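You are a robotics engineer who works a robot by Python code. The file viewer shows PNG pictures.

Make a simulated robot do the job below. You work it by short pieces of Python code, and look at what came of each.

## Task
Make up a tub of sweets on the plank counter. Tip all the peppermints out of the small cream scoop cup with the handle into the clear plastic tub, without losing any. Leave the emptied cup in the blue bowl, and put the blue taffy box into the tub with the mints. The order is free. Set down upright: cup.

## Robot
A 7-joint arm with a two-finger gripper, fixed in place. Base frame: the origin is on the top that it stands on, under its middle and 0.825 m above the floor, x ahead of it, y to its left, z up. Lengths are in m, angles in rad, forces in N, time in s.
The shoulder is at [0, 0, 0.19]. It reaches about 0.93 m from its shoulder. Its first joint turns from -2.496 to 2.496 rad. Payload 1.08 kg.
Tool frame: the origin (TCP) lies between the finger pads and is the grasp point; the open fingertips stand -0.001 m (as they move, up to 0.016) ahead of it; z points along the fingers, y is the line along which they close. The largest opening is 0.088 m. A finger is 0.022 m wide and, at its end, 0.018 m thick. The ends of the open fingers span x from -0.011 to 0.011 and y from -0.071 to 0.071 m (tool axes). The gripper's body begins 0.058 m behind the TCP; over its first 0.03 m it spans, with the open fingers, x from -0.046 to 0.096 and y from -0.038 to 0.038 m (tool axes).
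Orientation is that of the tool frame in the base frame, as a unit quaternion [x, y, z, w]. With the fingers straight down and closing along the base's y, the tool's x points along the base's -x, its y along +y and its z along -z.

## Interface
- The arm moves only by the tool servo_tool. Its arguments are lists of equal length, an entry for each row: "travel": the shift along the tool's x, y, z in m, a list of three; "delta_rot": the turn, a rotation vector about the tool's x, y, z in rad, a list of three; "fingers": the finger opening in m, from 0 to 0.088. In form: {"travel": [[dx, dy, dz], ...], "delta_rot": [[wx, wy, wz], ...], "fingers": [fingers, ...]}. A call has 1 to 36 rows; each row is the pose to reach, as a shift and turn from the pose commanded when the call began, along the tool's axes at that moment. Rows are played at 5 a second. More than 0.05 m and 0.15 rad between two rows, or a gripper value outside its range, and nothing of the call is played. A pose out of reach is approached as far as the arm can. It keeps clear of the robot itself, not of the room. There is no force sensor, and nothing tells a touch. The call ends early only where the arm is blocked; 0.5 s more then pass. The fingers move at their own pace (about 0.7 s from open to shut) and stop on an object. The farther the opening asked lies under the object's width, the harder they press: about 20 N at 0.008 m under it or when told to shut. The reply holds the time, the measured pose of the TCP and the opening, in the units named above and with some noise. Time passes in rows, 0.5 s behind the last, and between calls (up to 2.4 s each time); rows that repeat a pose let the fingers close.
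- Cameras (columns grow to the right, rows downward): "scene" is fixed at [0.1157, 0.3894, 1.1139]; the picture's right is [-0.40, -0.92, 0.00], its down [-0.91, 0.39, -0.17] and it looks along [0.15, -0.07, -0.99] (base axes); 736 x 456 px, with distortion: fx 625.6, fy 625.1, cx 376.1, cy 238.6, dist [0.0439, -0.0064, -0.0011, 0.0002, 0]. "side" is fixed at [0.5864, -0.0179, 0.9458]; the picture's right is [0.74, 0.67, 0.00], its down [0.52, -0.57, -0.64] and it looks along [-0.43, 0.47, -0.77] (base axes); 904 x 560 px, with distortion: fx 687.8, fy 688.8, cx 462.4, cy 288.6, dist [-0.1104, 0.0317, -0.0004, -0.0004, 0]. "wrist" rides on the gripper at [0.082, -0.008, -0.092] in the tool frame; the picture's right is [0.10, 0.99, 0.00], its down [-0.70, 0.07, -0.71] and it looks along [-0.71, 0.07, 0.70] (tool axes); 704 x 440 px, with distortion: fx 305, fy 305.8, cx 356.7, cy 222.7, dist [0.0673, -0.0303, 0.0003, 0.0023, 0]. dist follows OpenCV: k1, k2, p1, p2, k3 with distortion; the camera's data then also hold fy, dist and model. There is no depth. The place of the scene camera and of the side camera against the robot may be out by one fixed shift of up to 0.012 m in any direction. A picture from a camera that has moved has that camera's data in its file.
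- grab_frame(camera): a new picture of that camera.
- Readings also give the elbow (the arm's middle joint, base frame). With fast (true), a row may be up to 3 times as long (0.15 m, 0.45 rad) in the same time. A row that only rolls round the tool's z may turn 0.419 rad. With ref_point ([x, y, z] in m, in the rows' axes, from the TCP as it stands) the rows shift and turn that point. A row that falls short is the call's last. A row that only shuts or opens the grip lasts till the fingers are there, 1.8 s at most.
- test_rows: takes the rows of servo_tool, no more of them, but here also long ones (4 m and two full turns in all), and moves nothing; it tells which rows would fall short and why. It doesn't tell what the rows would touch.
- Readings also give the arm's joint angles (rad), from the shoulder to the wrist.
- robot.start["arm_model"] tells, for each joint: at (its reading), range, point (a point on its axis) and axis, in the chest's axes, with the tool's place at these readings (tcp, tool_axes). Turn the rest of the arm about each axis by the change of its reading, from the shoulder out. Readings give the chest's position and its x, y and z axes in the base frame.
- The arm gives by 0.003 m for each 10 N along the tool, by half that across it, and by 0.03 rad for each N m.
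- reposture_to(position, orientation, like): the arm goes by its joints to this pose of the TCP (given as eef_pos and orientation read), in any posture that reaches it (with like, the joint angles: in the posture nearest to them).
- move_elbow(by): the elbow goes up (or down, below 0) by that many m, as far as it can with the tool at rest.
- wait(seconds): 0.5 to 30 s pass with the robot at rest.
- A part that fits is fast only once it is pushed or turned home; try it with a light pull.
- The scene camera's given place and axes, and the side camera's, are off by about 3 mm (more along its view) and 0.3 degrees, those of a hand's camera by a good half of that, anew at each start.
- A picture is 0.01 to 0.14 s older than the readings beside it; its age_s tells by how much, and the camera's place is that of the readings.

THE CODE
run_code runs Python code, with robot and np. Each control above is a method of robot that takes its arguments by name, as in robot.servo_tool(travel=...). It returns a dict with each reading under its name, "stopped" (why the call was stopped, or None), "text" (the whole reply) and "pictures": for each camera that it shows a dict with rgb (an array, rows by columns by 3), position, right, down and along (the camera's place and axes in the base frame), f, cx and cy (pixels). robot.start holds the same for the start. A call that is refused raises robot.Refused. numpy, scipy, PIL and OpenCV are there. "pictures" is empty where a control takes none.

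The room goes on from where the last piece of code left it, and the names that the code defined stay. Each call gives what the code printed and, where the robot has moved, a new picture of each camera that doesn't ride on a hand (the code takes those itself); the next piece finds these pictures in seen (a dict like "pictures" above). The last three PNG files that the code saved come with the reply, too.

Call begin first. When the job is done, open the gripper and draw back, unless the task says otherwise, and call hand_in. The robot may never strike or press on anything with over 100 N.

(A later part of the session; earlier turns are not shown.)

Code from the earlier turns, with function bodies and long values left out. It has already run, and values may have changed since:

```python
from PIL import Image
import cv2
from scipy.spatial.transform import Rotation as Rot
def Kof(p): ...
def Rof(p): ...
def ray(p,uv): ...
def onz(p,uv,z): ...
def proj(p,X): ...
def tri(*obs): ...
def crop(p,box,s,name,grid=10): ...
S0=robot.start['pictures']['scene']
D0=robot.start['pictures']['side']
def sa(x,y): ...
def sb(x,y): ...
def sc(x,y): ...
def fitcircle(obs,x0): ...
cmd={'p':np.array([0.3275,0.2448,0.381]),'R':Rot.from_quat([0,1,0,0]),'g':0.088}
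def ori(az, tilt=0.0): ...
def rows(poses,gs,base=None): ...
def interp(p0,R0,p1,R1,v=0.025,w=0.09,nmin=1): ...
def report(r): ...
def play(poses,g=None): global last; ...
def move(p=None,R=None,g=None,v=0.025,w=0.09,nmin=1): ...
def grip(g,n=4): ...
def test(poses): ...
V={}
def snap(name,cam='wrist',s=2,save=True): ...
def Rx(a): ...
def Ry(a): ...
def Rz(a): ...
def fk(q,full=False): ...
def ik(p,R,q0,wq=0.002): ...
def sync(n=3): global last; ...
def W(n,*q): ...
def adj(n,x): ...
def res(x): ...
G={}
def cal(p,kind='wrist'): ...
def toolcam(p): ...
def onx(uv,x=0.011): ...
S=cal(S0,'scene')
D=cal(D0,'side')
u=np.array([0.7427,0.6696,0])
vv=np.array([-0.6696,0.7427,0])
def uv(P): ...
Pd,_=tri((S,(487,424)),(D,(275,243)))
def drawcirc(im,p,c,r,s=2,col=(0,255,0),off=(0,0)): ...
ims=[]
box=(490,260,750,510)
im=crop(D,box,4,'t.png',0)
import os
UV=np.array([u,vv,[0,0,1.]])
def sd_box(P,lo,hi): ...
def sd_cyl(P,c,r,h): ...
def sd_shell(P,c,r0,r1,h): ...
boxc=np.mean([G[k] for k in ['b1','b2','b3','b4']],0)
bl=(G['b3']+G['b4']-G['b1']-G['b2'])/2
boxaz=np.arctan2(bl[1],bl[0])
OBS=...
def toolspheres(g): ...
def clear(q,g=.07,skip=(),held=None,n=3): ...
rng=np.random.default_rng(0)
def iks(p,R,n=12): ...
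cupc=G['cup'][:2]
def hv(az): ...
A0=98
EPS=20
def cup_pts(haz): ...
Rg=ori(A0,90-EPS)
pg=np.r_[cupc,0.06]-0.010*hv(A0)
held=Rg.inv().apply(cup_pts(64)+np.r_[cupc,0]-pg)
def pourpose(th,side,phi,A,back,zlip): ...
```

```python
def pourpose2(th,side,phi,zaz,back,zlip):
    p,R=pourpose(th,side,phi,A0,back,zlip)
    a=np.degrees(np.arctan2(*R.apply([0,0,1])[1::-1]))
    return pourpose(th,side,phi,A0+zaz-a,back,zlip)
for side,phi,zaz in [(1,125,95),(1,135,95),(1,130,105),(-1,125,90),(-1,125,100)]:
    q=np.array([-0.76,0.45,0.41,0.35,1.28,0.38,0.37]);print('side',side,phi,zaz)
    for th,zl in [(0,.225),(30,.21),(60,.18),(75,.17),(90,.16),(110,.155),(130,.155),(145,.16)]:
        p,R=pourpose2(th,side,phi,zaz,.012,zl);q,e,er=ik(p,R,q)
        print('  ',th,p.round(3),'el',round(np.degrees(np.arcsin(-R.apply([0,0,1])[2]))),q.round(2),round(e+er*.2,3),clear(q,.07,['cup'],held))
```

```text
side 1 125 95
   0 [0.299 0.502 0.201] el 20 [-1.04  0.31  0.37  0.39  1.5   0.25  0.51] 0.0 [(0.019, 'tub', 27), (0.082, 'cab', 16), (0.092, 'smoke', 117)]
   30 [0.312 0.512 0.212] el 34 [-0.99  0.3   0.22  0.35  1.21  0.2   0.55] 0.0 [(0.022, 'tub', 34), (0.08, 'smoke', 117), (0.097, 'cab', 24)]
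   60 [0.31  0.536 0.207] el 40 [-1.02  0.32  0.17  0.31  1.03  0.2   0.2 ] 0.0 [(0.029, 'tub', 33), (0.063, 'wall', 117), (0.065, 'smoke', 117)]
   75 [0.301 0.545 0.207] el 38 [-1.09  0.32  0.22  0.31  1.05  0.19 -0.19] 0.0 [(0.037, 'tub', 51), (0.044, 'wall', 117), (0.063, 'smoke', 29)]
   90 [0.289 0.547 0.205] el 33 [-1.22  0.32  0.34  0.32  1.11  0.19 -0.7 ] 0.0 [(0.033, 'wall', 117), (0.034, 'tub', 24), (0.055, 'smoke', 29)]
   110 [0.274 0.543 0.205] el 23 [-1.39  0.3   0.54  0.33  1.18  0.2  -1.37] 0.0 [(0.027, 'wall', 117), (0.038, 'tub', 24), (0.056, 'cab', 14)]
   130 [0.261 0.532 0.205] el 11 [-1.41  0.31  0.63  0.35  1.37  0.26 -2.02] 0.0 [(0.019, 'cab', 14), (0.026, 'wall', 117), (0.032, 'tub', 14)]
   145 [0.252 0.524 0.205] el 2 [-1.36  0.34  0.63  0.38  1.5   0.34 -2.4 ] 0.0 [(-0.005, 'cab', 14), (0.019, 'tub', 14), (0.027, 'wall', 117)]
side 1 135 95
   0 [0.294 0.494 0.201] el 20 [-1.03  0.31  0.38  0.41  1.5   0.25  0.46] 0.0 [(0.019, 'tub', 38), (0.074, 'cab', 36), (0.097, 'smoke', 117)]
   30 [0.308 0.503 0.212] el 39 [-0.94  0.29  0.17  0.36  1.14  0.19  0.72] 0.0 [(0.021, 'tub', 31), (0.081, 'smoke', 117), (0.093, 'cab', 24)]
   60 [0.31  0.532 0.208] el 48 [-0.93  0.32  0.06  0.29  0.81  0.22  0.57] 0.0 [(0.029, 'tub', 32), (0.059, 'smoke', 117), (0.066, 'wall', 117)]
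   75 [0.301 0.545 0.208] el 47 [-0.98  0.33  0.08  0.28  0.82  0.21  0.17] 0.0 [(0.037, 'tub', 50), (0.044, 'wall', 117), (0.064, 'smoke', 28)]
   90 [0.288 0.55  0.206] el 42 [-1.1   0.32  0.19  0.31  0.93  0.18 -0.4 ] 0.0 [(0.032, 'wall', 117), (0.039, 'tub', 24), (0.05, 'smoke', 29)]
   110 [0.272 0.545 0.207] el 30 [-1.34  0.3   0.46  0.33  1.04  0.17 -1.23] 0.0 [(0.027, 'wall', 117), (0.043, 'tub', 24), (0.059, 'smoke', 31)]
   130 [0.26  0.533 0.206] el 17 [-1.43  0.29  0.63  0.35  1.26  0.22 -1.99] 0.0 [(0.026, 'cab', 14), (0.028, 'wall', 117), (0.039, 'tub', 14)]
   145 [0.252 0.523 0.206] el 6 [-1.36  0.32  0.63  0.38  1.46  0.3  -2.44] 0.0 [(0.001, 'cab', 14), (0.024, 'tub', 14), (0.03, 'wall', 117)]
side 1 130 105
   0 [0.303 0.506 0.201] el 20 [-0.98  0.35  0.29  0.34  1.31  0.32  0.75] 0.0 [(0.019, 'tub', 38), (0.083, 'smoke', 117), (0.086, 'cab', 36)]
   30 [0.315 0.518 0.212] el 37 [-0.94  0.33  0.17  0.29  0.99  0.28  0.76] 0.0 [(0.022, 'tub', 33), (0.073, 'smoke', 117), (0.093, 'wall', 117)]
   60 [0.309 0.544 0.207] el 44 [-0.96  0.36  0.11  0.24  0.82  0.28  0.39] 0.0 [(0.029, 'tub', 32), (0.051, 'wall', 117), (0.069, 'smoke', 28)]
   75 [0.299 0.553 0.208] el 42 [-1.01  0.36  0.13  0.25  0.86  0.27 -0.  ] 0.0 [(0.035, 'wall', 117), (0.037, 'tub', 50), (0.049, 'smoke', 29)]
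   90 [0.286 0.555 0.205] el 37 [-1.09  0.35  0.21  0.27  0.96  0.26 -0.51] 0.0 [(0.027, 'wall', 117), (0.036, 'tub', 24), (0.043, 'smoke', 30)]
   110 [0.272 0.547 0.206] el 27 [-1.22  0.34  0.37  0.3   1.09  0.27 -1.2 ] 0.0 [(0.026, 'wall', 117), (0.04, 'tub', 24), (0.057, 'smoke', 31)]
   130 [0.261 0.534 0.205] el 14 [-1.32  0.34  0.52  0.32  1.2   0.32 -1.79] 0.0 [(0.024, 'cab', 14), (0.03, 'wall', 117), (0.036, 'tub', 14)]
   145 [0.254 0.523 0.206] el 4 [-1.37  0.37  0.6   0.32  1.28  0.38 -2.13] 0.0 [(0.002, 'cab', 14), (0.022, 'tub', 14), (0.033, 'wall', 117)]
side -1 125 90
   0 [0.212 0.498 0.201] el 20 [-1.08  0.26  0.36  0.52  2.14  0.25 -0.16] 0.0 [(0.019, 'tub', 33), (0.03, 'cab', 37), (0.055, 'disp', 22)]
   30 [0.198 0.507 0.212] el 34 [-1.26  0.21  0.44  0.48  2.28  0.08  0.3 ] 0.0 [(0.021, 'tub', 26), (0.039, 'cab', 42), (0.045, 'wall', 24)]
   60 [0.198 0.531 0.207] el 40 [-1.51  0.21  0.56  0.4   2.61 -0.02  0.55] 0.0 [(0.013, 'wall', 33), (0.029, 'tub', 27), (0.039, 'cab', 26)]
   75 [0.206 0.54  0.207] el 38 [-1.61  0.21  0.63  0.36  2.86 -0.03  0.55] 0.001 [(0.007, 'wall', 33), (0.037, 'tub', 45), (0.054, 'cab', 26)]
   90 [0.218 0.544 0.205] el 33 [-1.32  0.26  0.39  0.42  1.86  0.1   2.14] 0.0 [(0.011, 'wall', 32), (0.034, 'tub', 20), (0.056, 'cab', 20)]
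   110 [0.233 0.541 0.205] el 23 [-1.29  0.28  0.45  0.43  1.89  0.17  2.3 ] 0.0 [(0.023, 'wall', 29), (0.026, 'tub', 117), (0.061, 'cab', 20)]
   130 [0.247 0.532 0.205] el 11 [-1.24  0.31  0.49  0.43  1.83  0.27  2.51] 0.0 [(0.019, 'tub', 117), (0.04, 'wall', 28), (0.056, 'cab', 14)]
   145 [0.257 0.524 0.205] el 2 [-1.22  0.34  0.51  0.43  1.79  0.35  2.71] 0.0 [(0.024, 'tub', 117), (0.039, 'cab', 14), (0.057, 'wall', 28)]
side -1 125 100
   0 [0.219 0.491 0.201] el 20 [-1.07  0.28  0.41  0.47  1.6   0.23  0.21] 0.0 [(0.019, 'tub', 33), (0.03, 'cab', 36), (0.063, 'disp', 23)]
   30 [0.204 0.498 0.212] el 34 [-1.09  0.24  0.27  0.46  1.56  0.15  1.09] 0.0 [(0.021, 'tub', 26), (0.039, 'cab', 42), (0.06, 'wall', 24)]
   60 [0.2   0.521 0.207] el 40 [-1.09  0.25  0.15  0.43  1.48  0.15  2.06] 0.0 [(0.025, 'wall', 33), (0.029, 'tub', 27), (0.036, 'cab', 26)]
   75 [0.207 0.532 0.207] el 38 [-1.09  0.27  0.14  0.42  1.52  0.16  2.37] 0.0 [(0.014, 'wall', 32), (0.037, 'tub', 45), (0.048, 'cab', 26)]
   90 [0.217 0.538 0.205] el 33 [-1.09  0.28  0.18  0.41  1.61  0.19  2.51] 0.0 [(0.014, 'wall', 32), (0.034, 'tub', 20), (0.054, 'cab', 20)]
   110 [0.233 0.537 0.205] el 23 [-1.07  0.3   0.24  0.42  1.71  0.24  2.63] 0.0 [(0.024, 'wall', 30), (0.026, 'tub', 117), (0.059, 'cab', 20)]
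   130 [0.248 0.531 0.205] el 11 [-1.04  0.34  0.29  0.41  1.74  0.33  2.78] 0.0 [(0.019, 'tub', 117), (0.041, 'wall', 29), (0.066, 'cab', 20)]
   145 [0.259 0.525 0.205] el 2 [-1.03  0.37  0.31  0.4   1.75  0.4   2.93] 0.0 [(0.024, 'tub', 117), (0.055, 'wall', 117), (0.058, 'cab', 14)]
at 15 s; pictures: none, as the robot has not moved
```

```python
def sim(poses,g=None,skip=(),held=None,every=3,q=None):
    q=np.array(last['joint angles']) if q is None else q;worst=(9,)
    for i,(p,R) in enumerate(poses):
        q,e,er=ik(p,R,q);c=clear(q,cmd['g'] if g is None else g,skip,held,2);worst=min(worst,c[0])
        if every and (i%every==0 or i==len(poses)-1) or e+er*.2>.003: print(i,p.round(3),q.round(2),round(e+er*.2,3),c)
    print('worst',worst);return q
def path(*wps,v=0.025,w=0.09):
    out=[];p,R=cmd['p'],cmd['R']
    for p1,R1 in wps:
        p1=np.array(p1,float);out+=interp(p,R,p1,R1,v,w);p,R=p1,R1
    return out
Ph=pg-0.05*hv(A0)+[0,0,0.15]
P1=path(([0.42,0.32,0.26],ori(130,25)),(Ph,Rg),w=0.11)
print(len(P1));sim(P1,.088);test(P1[:36])
```

```text
34
0 [0.41  0.437 0.241] [-0.63  0.3  -0.15  0.24  0.19  0.28  0.05] 0.0 [(0.12, 'tub', 20), (0.15, 'cup', 24)]
3 [0.411 0.424 0.243] [-0.62  0.3  -0.13  0.22  0.18  0.32  0.21] 0.0 [(0.131, 'tub', 20), (0.145, 'cup', 24)]
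6 [0.413 0.407 0.246] [-0.61  0.31 -0.11  0.2   0.19  0.38  0.41] 0.0 [(0.142, 'cup', 24), (0.146, 'tub', 20)]
9 [0.414 0.387 0.249] [-0.59  0.32 -0.08  0.18  0.21  0.43  0.62] 0.0 [(0.143, 'cup', 24), (0.165, 'tub', 20)]
12 [0.416 0.366 0.252] [-0.57  0.33 -0.04  0.16  0.25  0.48  0.84] 0.0 [(0.147, 'cup', 24), (0.158, 'box', 24)]
15 [0.418 0.347 0.255] [-0.55  0.34 -0.01  0.15  0.3   0.51  1.04] 0.0 [(0.15, 'box', 24), (0.155, 'cup', 24)]
18 [0.419 0.331 0.258] [-0.52  0.34  0.02  0.15  0.35  0.53  1.2 ] 0.0 [(0.148, 'box', 24), (0.163, 'cup', 24)]
21 [0.42 0.32 0.26] [-0.51  0.33  0.04  0.16  0.38  0.54  1.31] 0.0 [(0.149, 'box', 24), (0.17, 'cup', 24)]
24 [0.411 0.317 0.25 ] [-0.51  0.31  0.09  0.23  0.49  0.47  1.24] 0.0 [(0.133, 'box', 24), (0.157, 'cup', 24)]
27 [0.399 0.313 0.235] [-0.51  0.29  0.18  0.31  0.63  0.4   1.08] 0.0 [(0.112, 'box', 24), (0.141, 'cup', 24)]
30 [0.386 0.309 0.22 ] [-0.51  0.28  0.3   0.37  0.78  0.36  0.86] 0.0 [(0.094, 'box', 24), (0.129, 'cup', 24)]
33 [0.378 0.307 0.21 ] [-0.51  0.29  0.39  0.41  0.88  0.34  0.68] 0.0 [(0.084, 'box', 24), (0.122, 'cup', 20)]
worst (0.084, 'box', 24)
every row is in reach
at 15 s; pictures: scene, side
```

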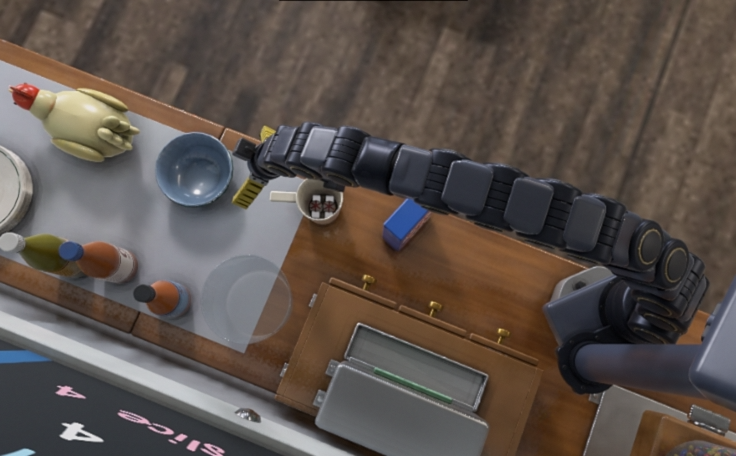

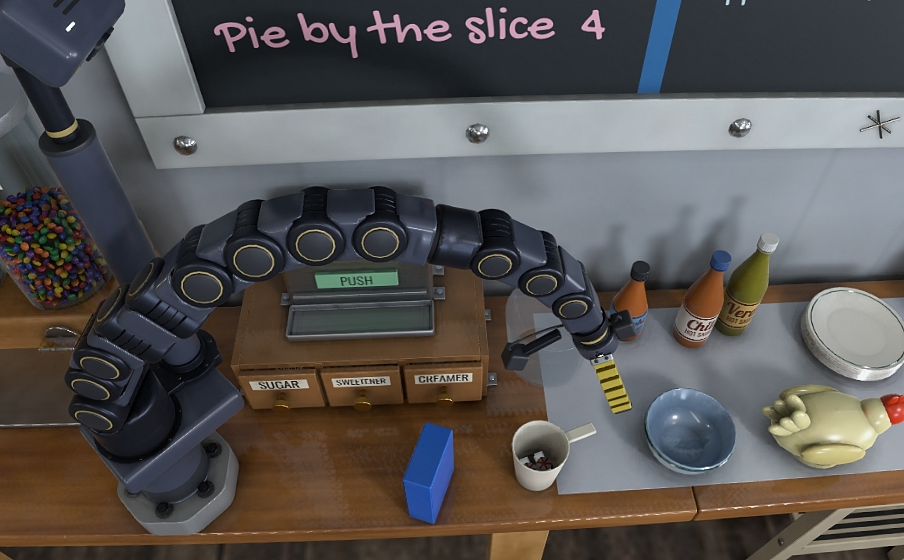

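```python
play(P1,0.088)
sync(2)
def over(name,s=2):
    p=cal(V[name]);im=cv2.resize(p['rgb'],None,fx=s,fy=s,interpolation=cv2.INTER_CUBIC)
    for n,rb in [('cup',.0315),('tub',.061),('bowl',.04)]:
        if ((G[n][:3]-p['position'])@p['along'])/np.linalg.norm(G[n][:3]-p['position'])>0.6:
            drawcirc(im,p,G[n],G[n][3],s);drawcirc(im,p,np.r_[G[n][:2],0],rb,s,(255,0,0))
    Image.fromarray(im).save(name+'.png')
snap('v7');over('v7')
```

```text
t 21.7 p [0.3789 0.306  0.2109] err [ 0.001  -0.0006  0.0009] rot err [-0.003 -0.005  0.004] open 0.088 q [-0.7, 0.274, 0.571, 0.375, 0.565, 0.33, 0.836] stopped None
sync [0.3792 0.3059 0.2109] [0. 0. 0.]
at 23 s; pictures: scene, side, v7.png
```

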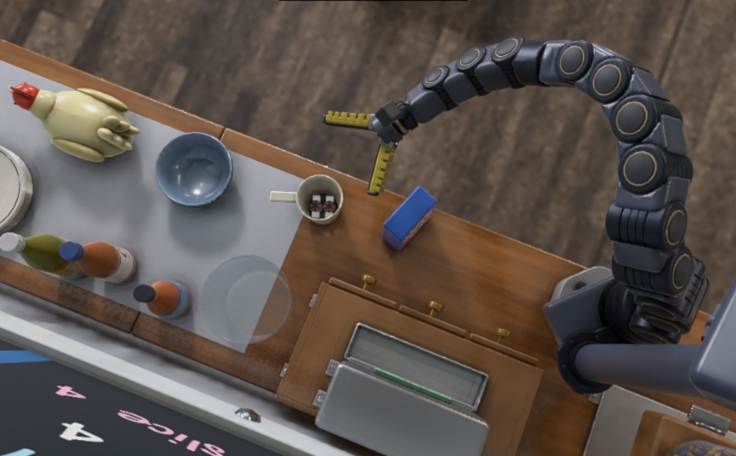

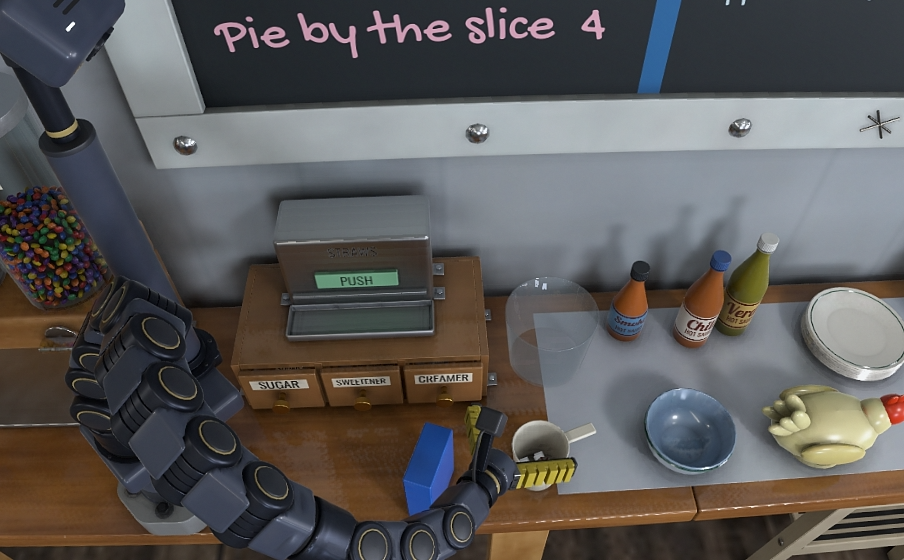

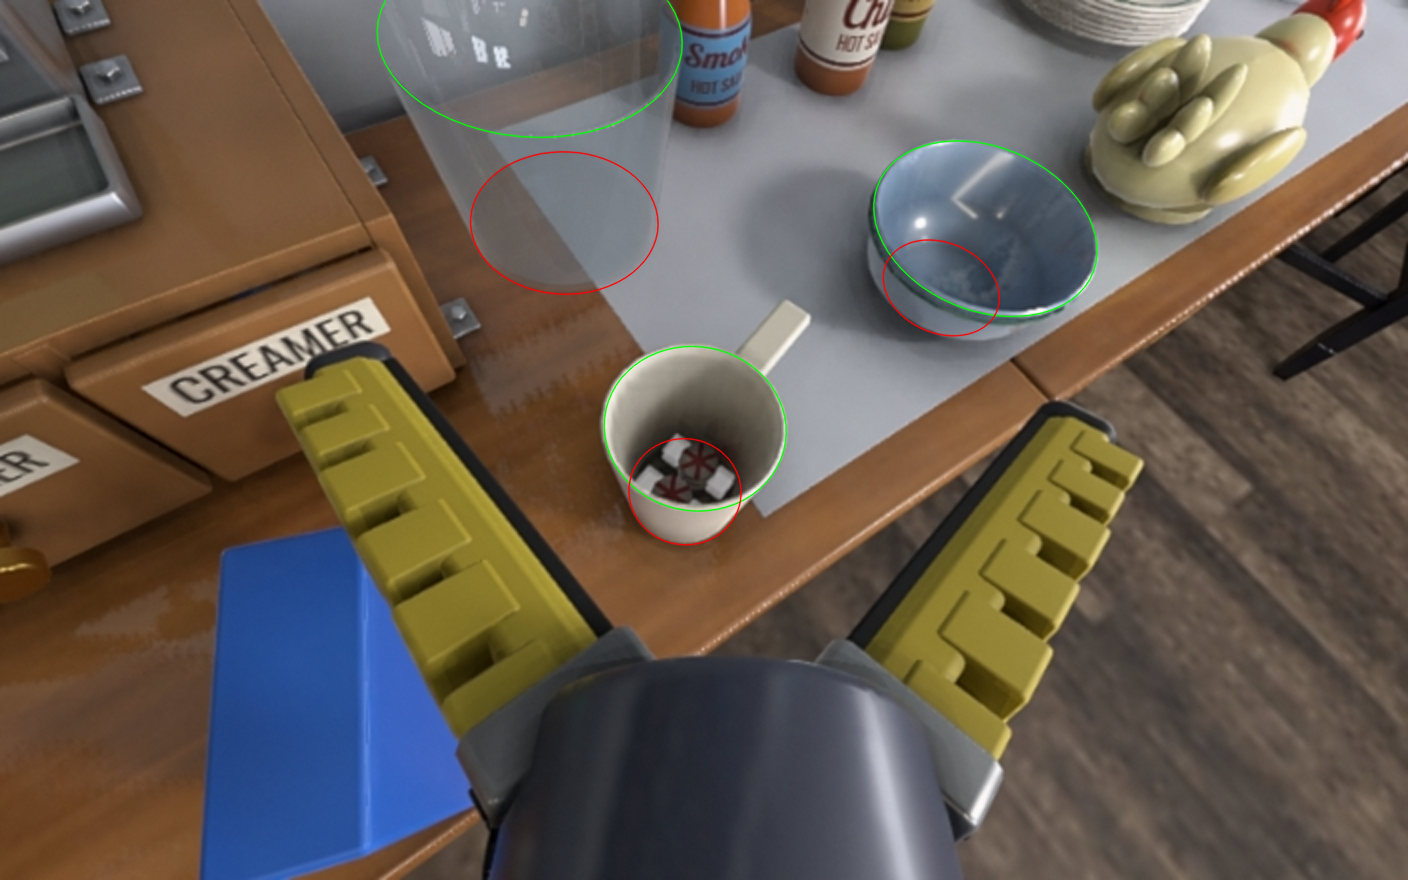

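```python
pg=np.r_[cupc+[-0.0005,0],0.061]-0.010*hv(A0)
P2=path((pg-0.022*hv(A0)+[0,0,0.05],Rg),(pg-0.016*hv(A0)+[0,0,0.003],Rg),v=0.018)
sim(P2,.088);test(P2)
play(P2)
snap('v8');over('v8')
```

```text
0 [0.379 0.308 0.203] [-0.72  0.28  0.57  0.37  0.58  0.33  0.82] 0.0 [(0.078, 'box', 24), (0.114, 'cup', 24)]
3 [0.376 0.32  0.161] [-0.8   0.33  0.59  0.35  0.68  0.35  0.71] 0.0 [(0.047, 'box', 24), (0.073, 'cup', 24)]
6 [0.374 0.332 0.119] [-0.88  0.38  0.6   0.33  0.82  0.37  0.61] 0.0 [(0.034, 'cup', 20), (0.039, 'box', 23)]
9 [0.373 0.337 0.088] [-0.92  0.43  0.58  0.31  0.96  0.4   0.55] 0.0 [(0.015, 'cup', 20), (0.041, 'box', 23)]
11 [0.373 0.34  0.064] [-0.94  0.46  0.56  0.3   1.06  0.42  0.52] 0.0 [(0.013, 'cup', 19), (0.041, 'counter', 16)]
worst (0.013, 'cup', 19)
every row is in reach
t 25.5 p [0.3707 0.3394 0.0636] err [-0.002  -0.0009 -0.0004] rot err [-0.001  0.002  0.003] open 0.088 q [-0.867, 0.457, 0.51, 0.316, 1.084, 0.408, 0.476] stopped None
at 26 s; pictures: scene, side, v8.png
```

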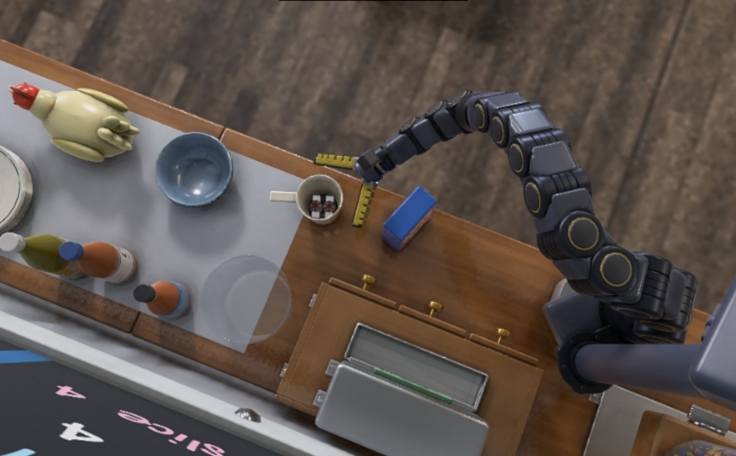

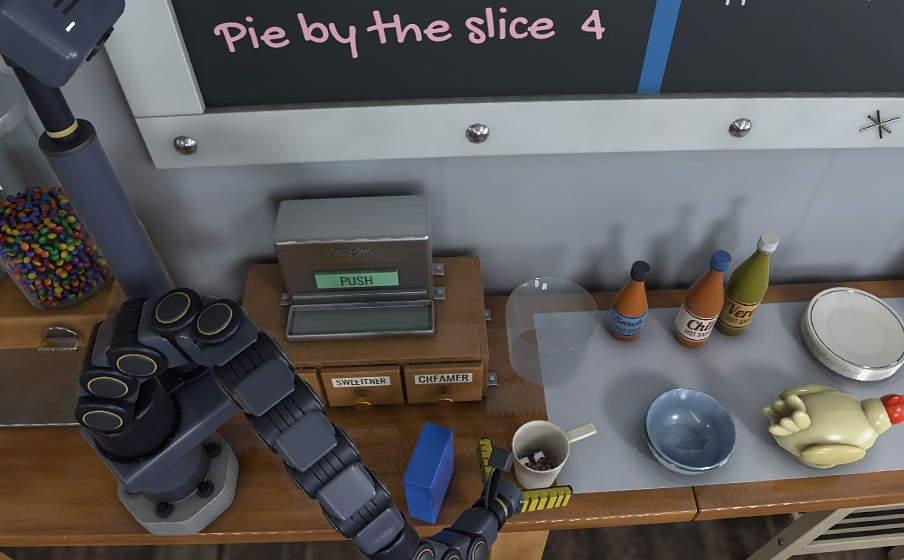

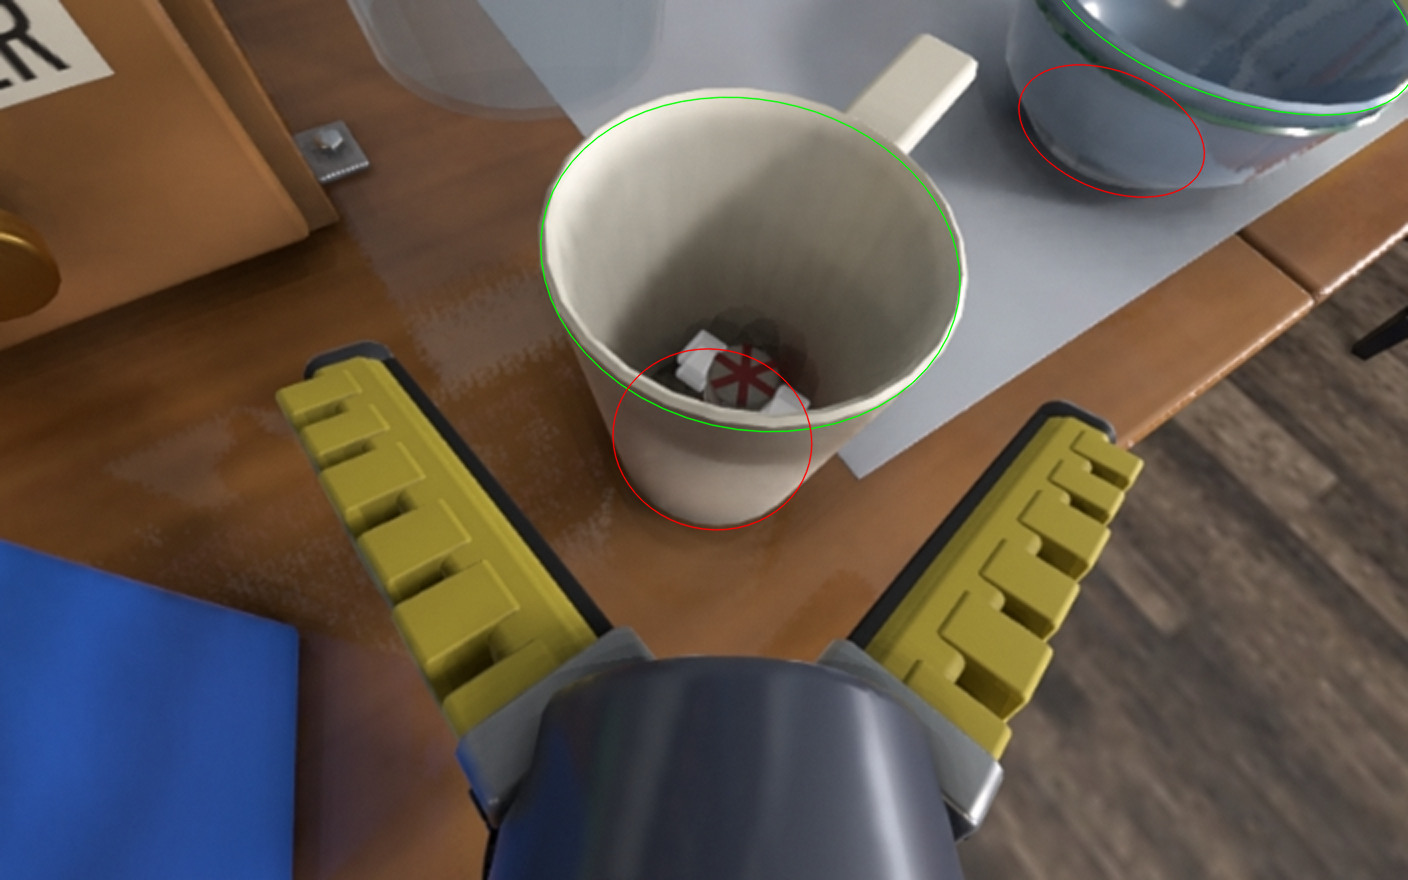

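```python
move(pg+[0.0015,0.0015,0.001],Rg,v=0.008)
grip(0.076,3)
snap('v9');over('v9')
```

```text
t 26.4 p [0.3699 0.3572 0.0605] err [-0.002  -0.0005 -0.0015] rot err [-0.003  0.003  0.001] open 0.088 q [-0.899, 0.464, 0.492, 0.309, 1.145, 0.407, 0.489] stopped None
t 27.6 p [0.3699 0.3571 0.0606] err [-0.002  -0.0006 -0.0014] rot err [-0.003  0.003  0.001] open 0.0766 q [-0.899, 0.464, 0.494, 0.309, 1.145, 0.407, 0.489] stopped None
at 28 s; pictures: scene, side, v9.png
```

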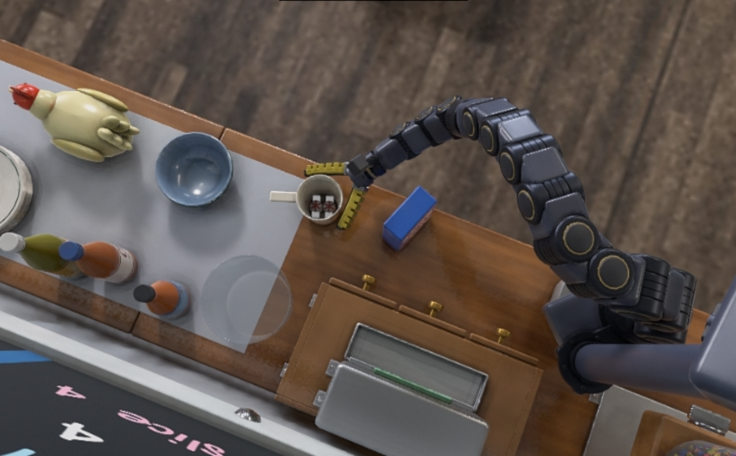

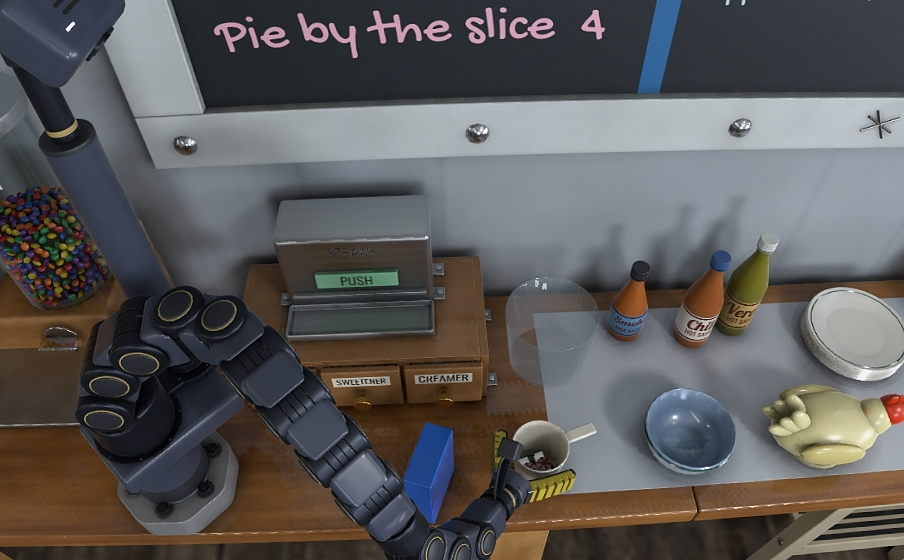

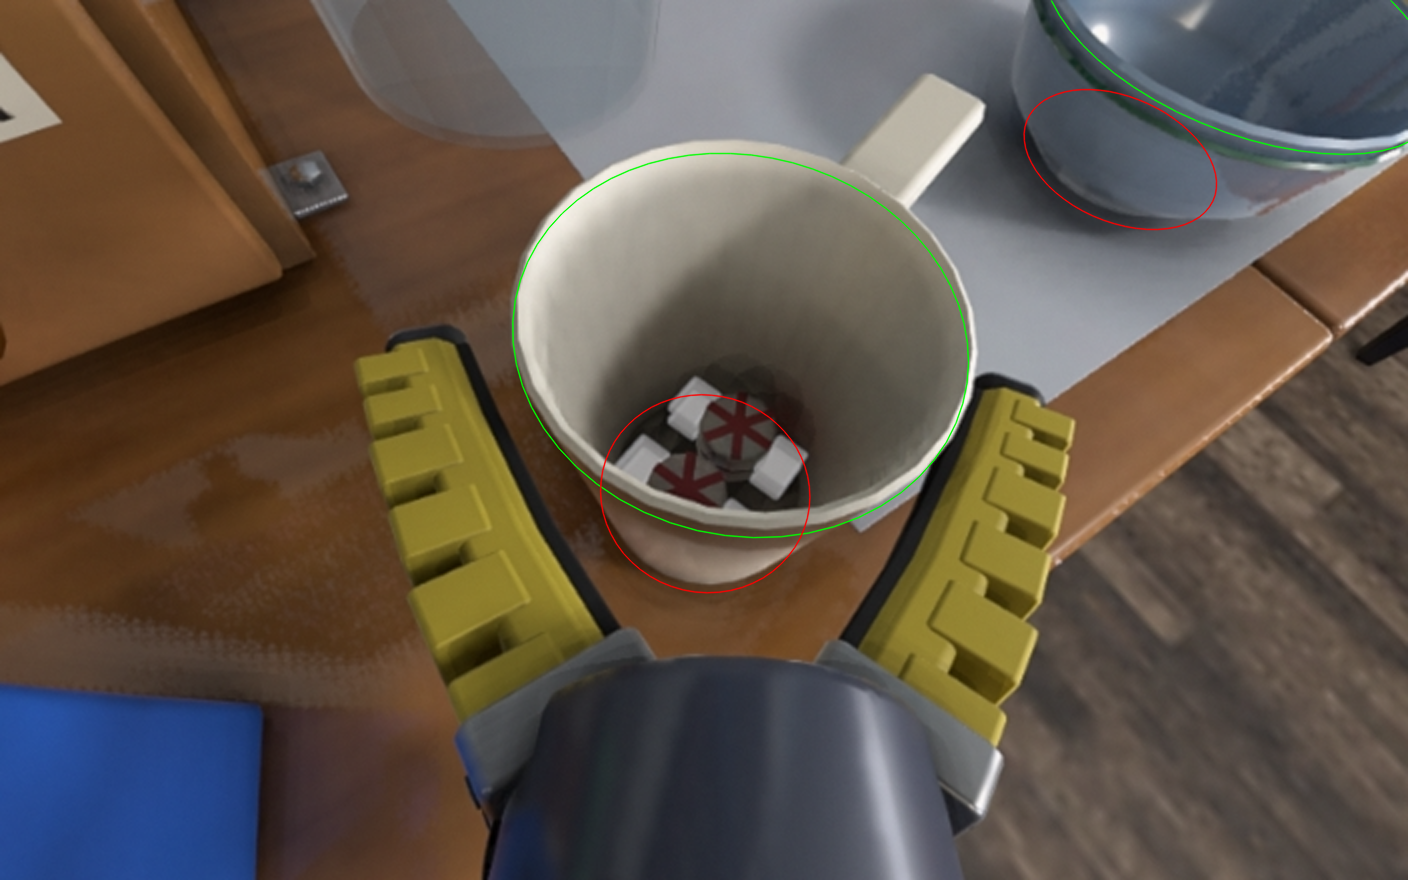

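```python
p9=cal(V['v9']);pt=np.array(last['eef_pos']);Rt=Rot.from_quat(last['orientation'])
c,e=fitcircle([(p9,[sc(*q) for q in [(514,300),(725,140),(977,345),(770,527),(580,183),(950,258),(600,470)]]),(cal(V['v7']),[sc(*q) for q in [(601,422),(690,344),(785,430),(695,510)]])],G['cup']);print(c,e)
print('rim centre in tool',Rt.inv().apply(c[:3]-pt),'at grasp height',Rt.inv().apply(np.r_[c[:2],0.071]-pt))
def onxt(p,uvp,x=0.011):
    o,d=ray(p,sc(*uvp));o=Rt.inv().apply(o-pt);d=Rt.inv().apply(d);return o+d*(x-o[0])/d[0]
for a,b in [((468,340),(975,382)),((500,428),(948,462)),((543,512),(902,540)),((618,630),(841,639))]:
    A_,B_=onxt(p9,a),onxt(p9,b);print(A_,B_,(A_[1]+B_[1])/2)
crop(seen['scene'],(280,140,390,250),8,'a.png')
```

```text
[0.3695 0.365  0.0882 0.039 ] 0.0013088455018867157
rim centre in tool [ 0.0286  0.0006 -0.0021] at grasp height [0.0125 0.0007 0.0039]
[ 0.011  -0.0505  0.0051] [0.011  0.0497 0.0056] -0.00039652170725171937
[ 0.011  -0.0391 -0.0179] [ 0.011   0.0378 -0.0178] -0.0006308644217069975
[ 0.011  -0.0287 -0.0347] [ 0.011   0.0258 -0.0354] -0.0014962493633880573
[ 0.011  -0.0156 -0.0529] [ 0.011   0.0137 -0.0524] -0.0009598527544138567
at 28 s; pictures: a.png
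```

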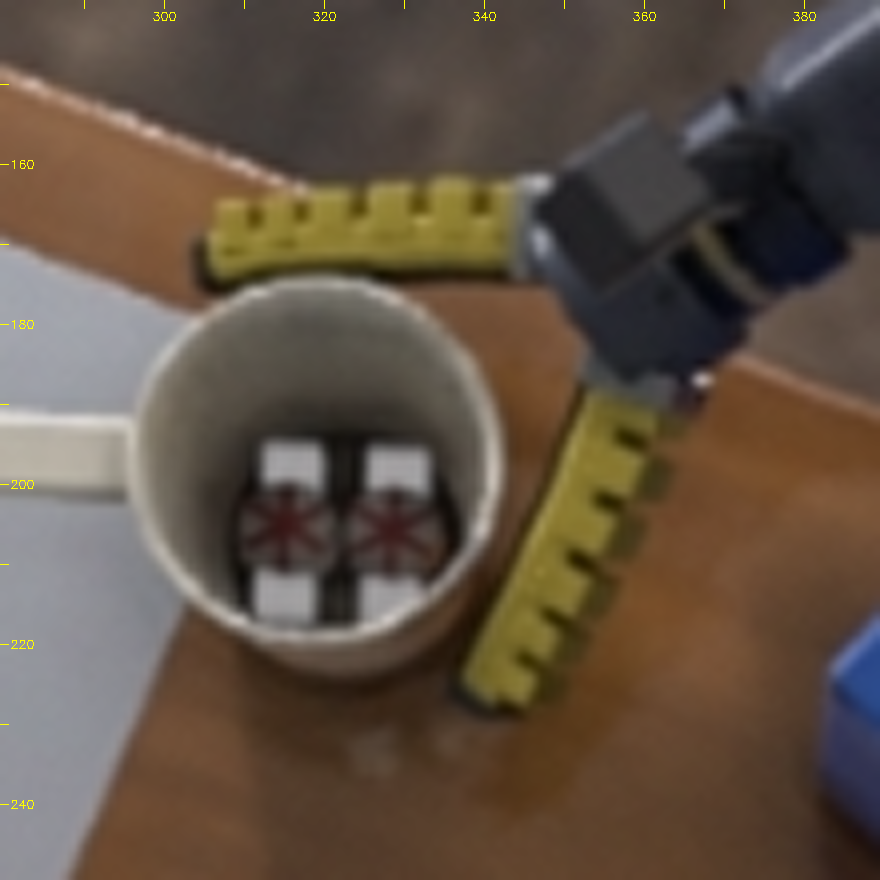

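```python
move(cmd['p']+cmd['R'].apply([0,0.001,0]),nmin=1)
grip(0.068,3)
snap('v10');over('v10')
grip(0.056,4)
snap('v11');over('v11')
```

```text
t 28.1 p [0.3708 0.3598 0.0611] err [-0.0021  0.002  -0.0009] rot err [-0.003  0.004  0.003] open 0.0766 q [-0.899, 0.466, 0.49, 0.307, 1.15, 0.408, 0.494] stopped None
t 29.1 p [0.3709 0.3595 0.0611] err [-0.002   0.0017 -0.0009] rot err [0.004 0.001 0.001] open 0.0694 q [-0.901, 0.466, 0.492, 0.307, 1.152, 0.41, 0.489] stopped None
t 30.3 p [0.371  0.3595 0.0611] err [-0.0019  0.0017 -0.0009] rot err [ 0.003 -0.     0.002] open 0.0682 q [-0.901, 0.466, 0.492, 0.307, 1.154, 0.41, 0.487] stopped None
at 30 s; pictures: scene, side, v10.png, v11.png
```

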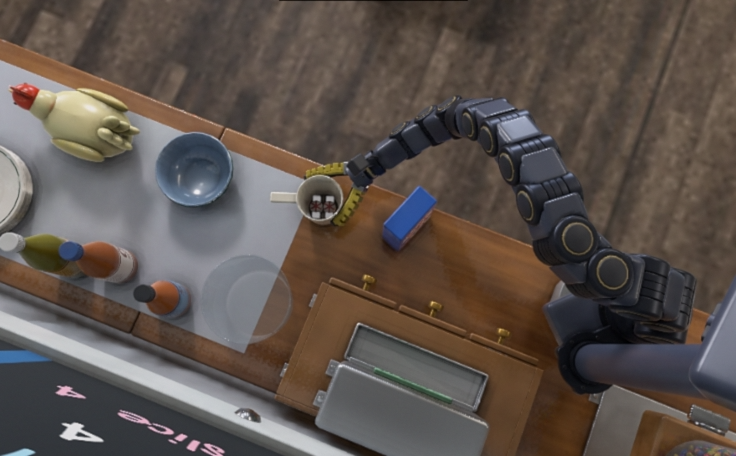

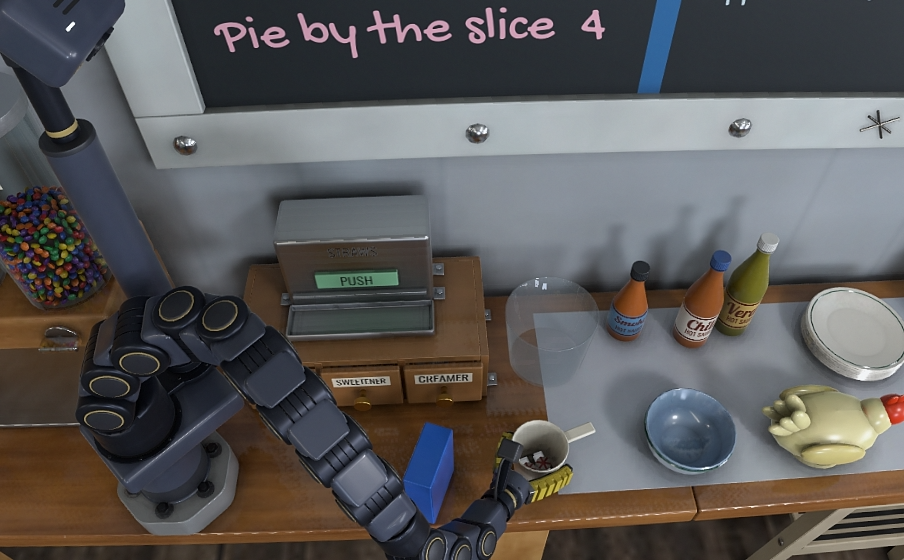

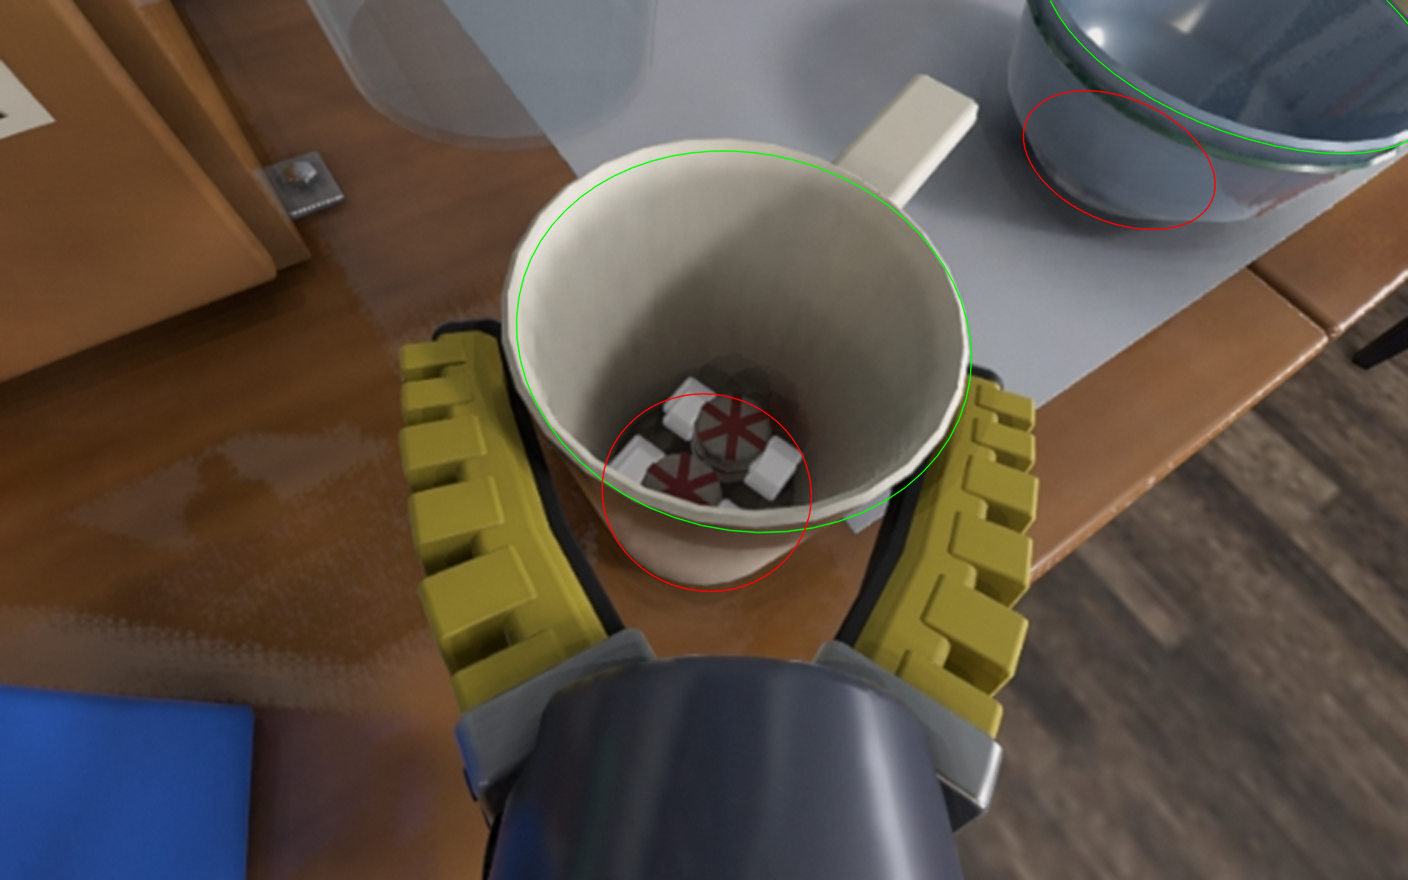

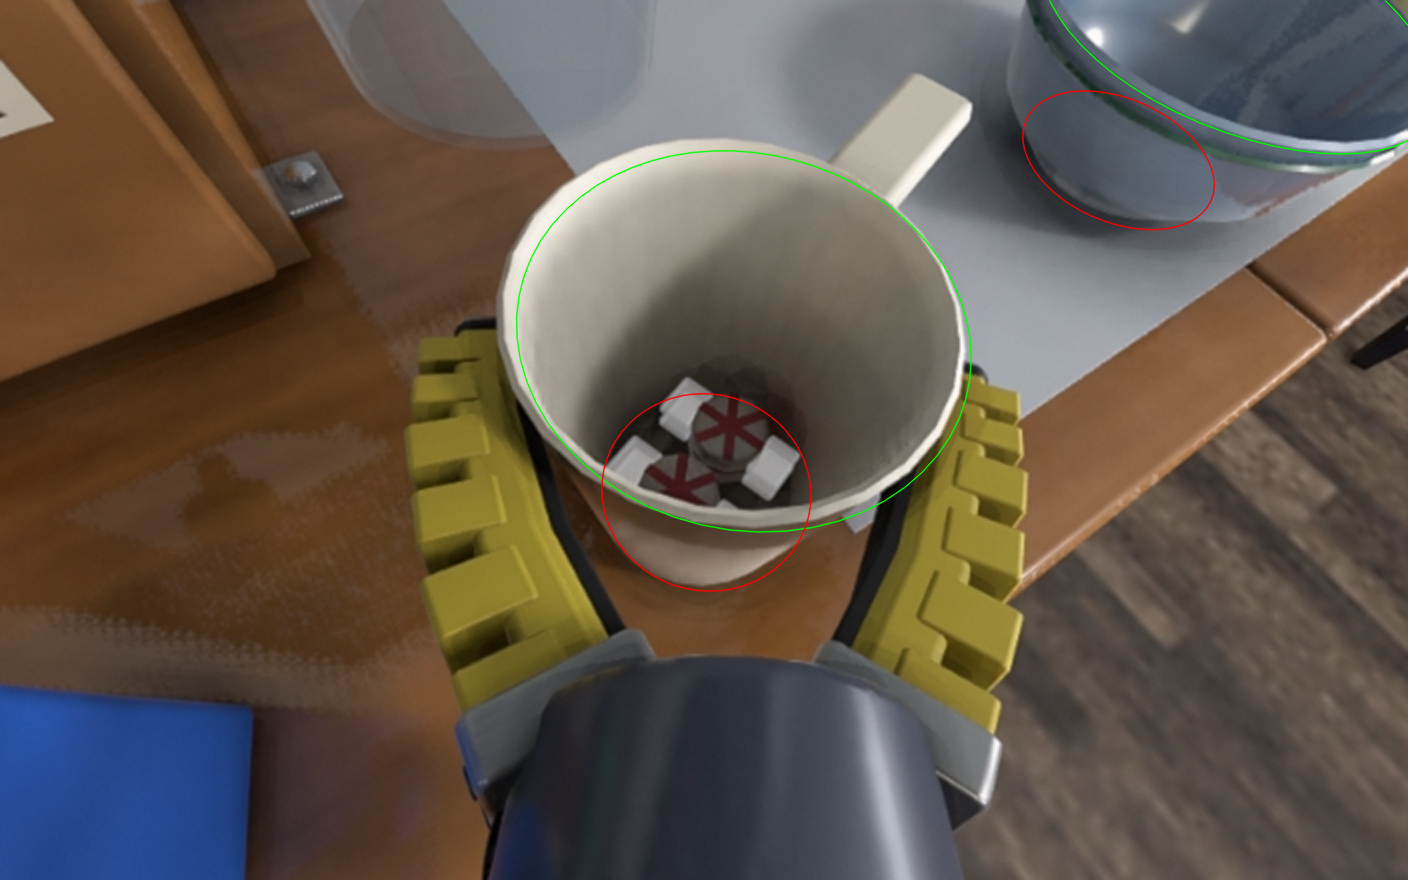

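```python
pg_act=np.array(last['eef_pos']);Rg_act=Rot.from_quat(last['orientation']);pg_cmd=cmd['p'].copy()
move(cmd['p']+[0,0,0.015],v=0.006)
snap('v12',save=False)
r=robot.wait(seconds=4);report(r)
snap('v13',save=False)
def cmpimg(a,b,name='cmp.png'):
    A_=cv2.cvtColor(V[a]['rgb'],cv2.COLOR_RGB2GRAY);B_=cv2.cvtColor(V[b]['rgb'],cv2.COLOR_RGB2GRAY)
    Image.fromarray(np.dstack([A_,B_,B_])).resize((1408,880),Image.LANCZOS).save(name)
cmpimg('v11','v13')
```

```text
t 31.5 p [0.3713 0.3567 0.0766] err [-0.0016 -0.0011 -0.0004] rot err [0.004 0.003 0.   ] open 0.0682 q [-0.874, 0.445, 0.492, 0.319, 1.112, 0.396, 0.497] stopped None
t 35.5 p [0.3712 0.357  0.0766] err [-0.0017 -0.0008 -0.0004] rot err [0.004 0.001 0.001] open 0.0682 q [-0.876, 0.445, 0.492, 0.319, 1.112, 0.396, 0.497] stopped None
at 36 s; pictures: scene, side, cmp.png
```

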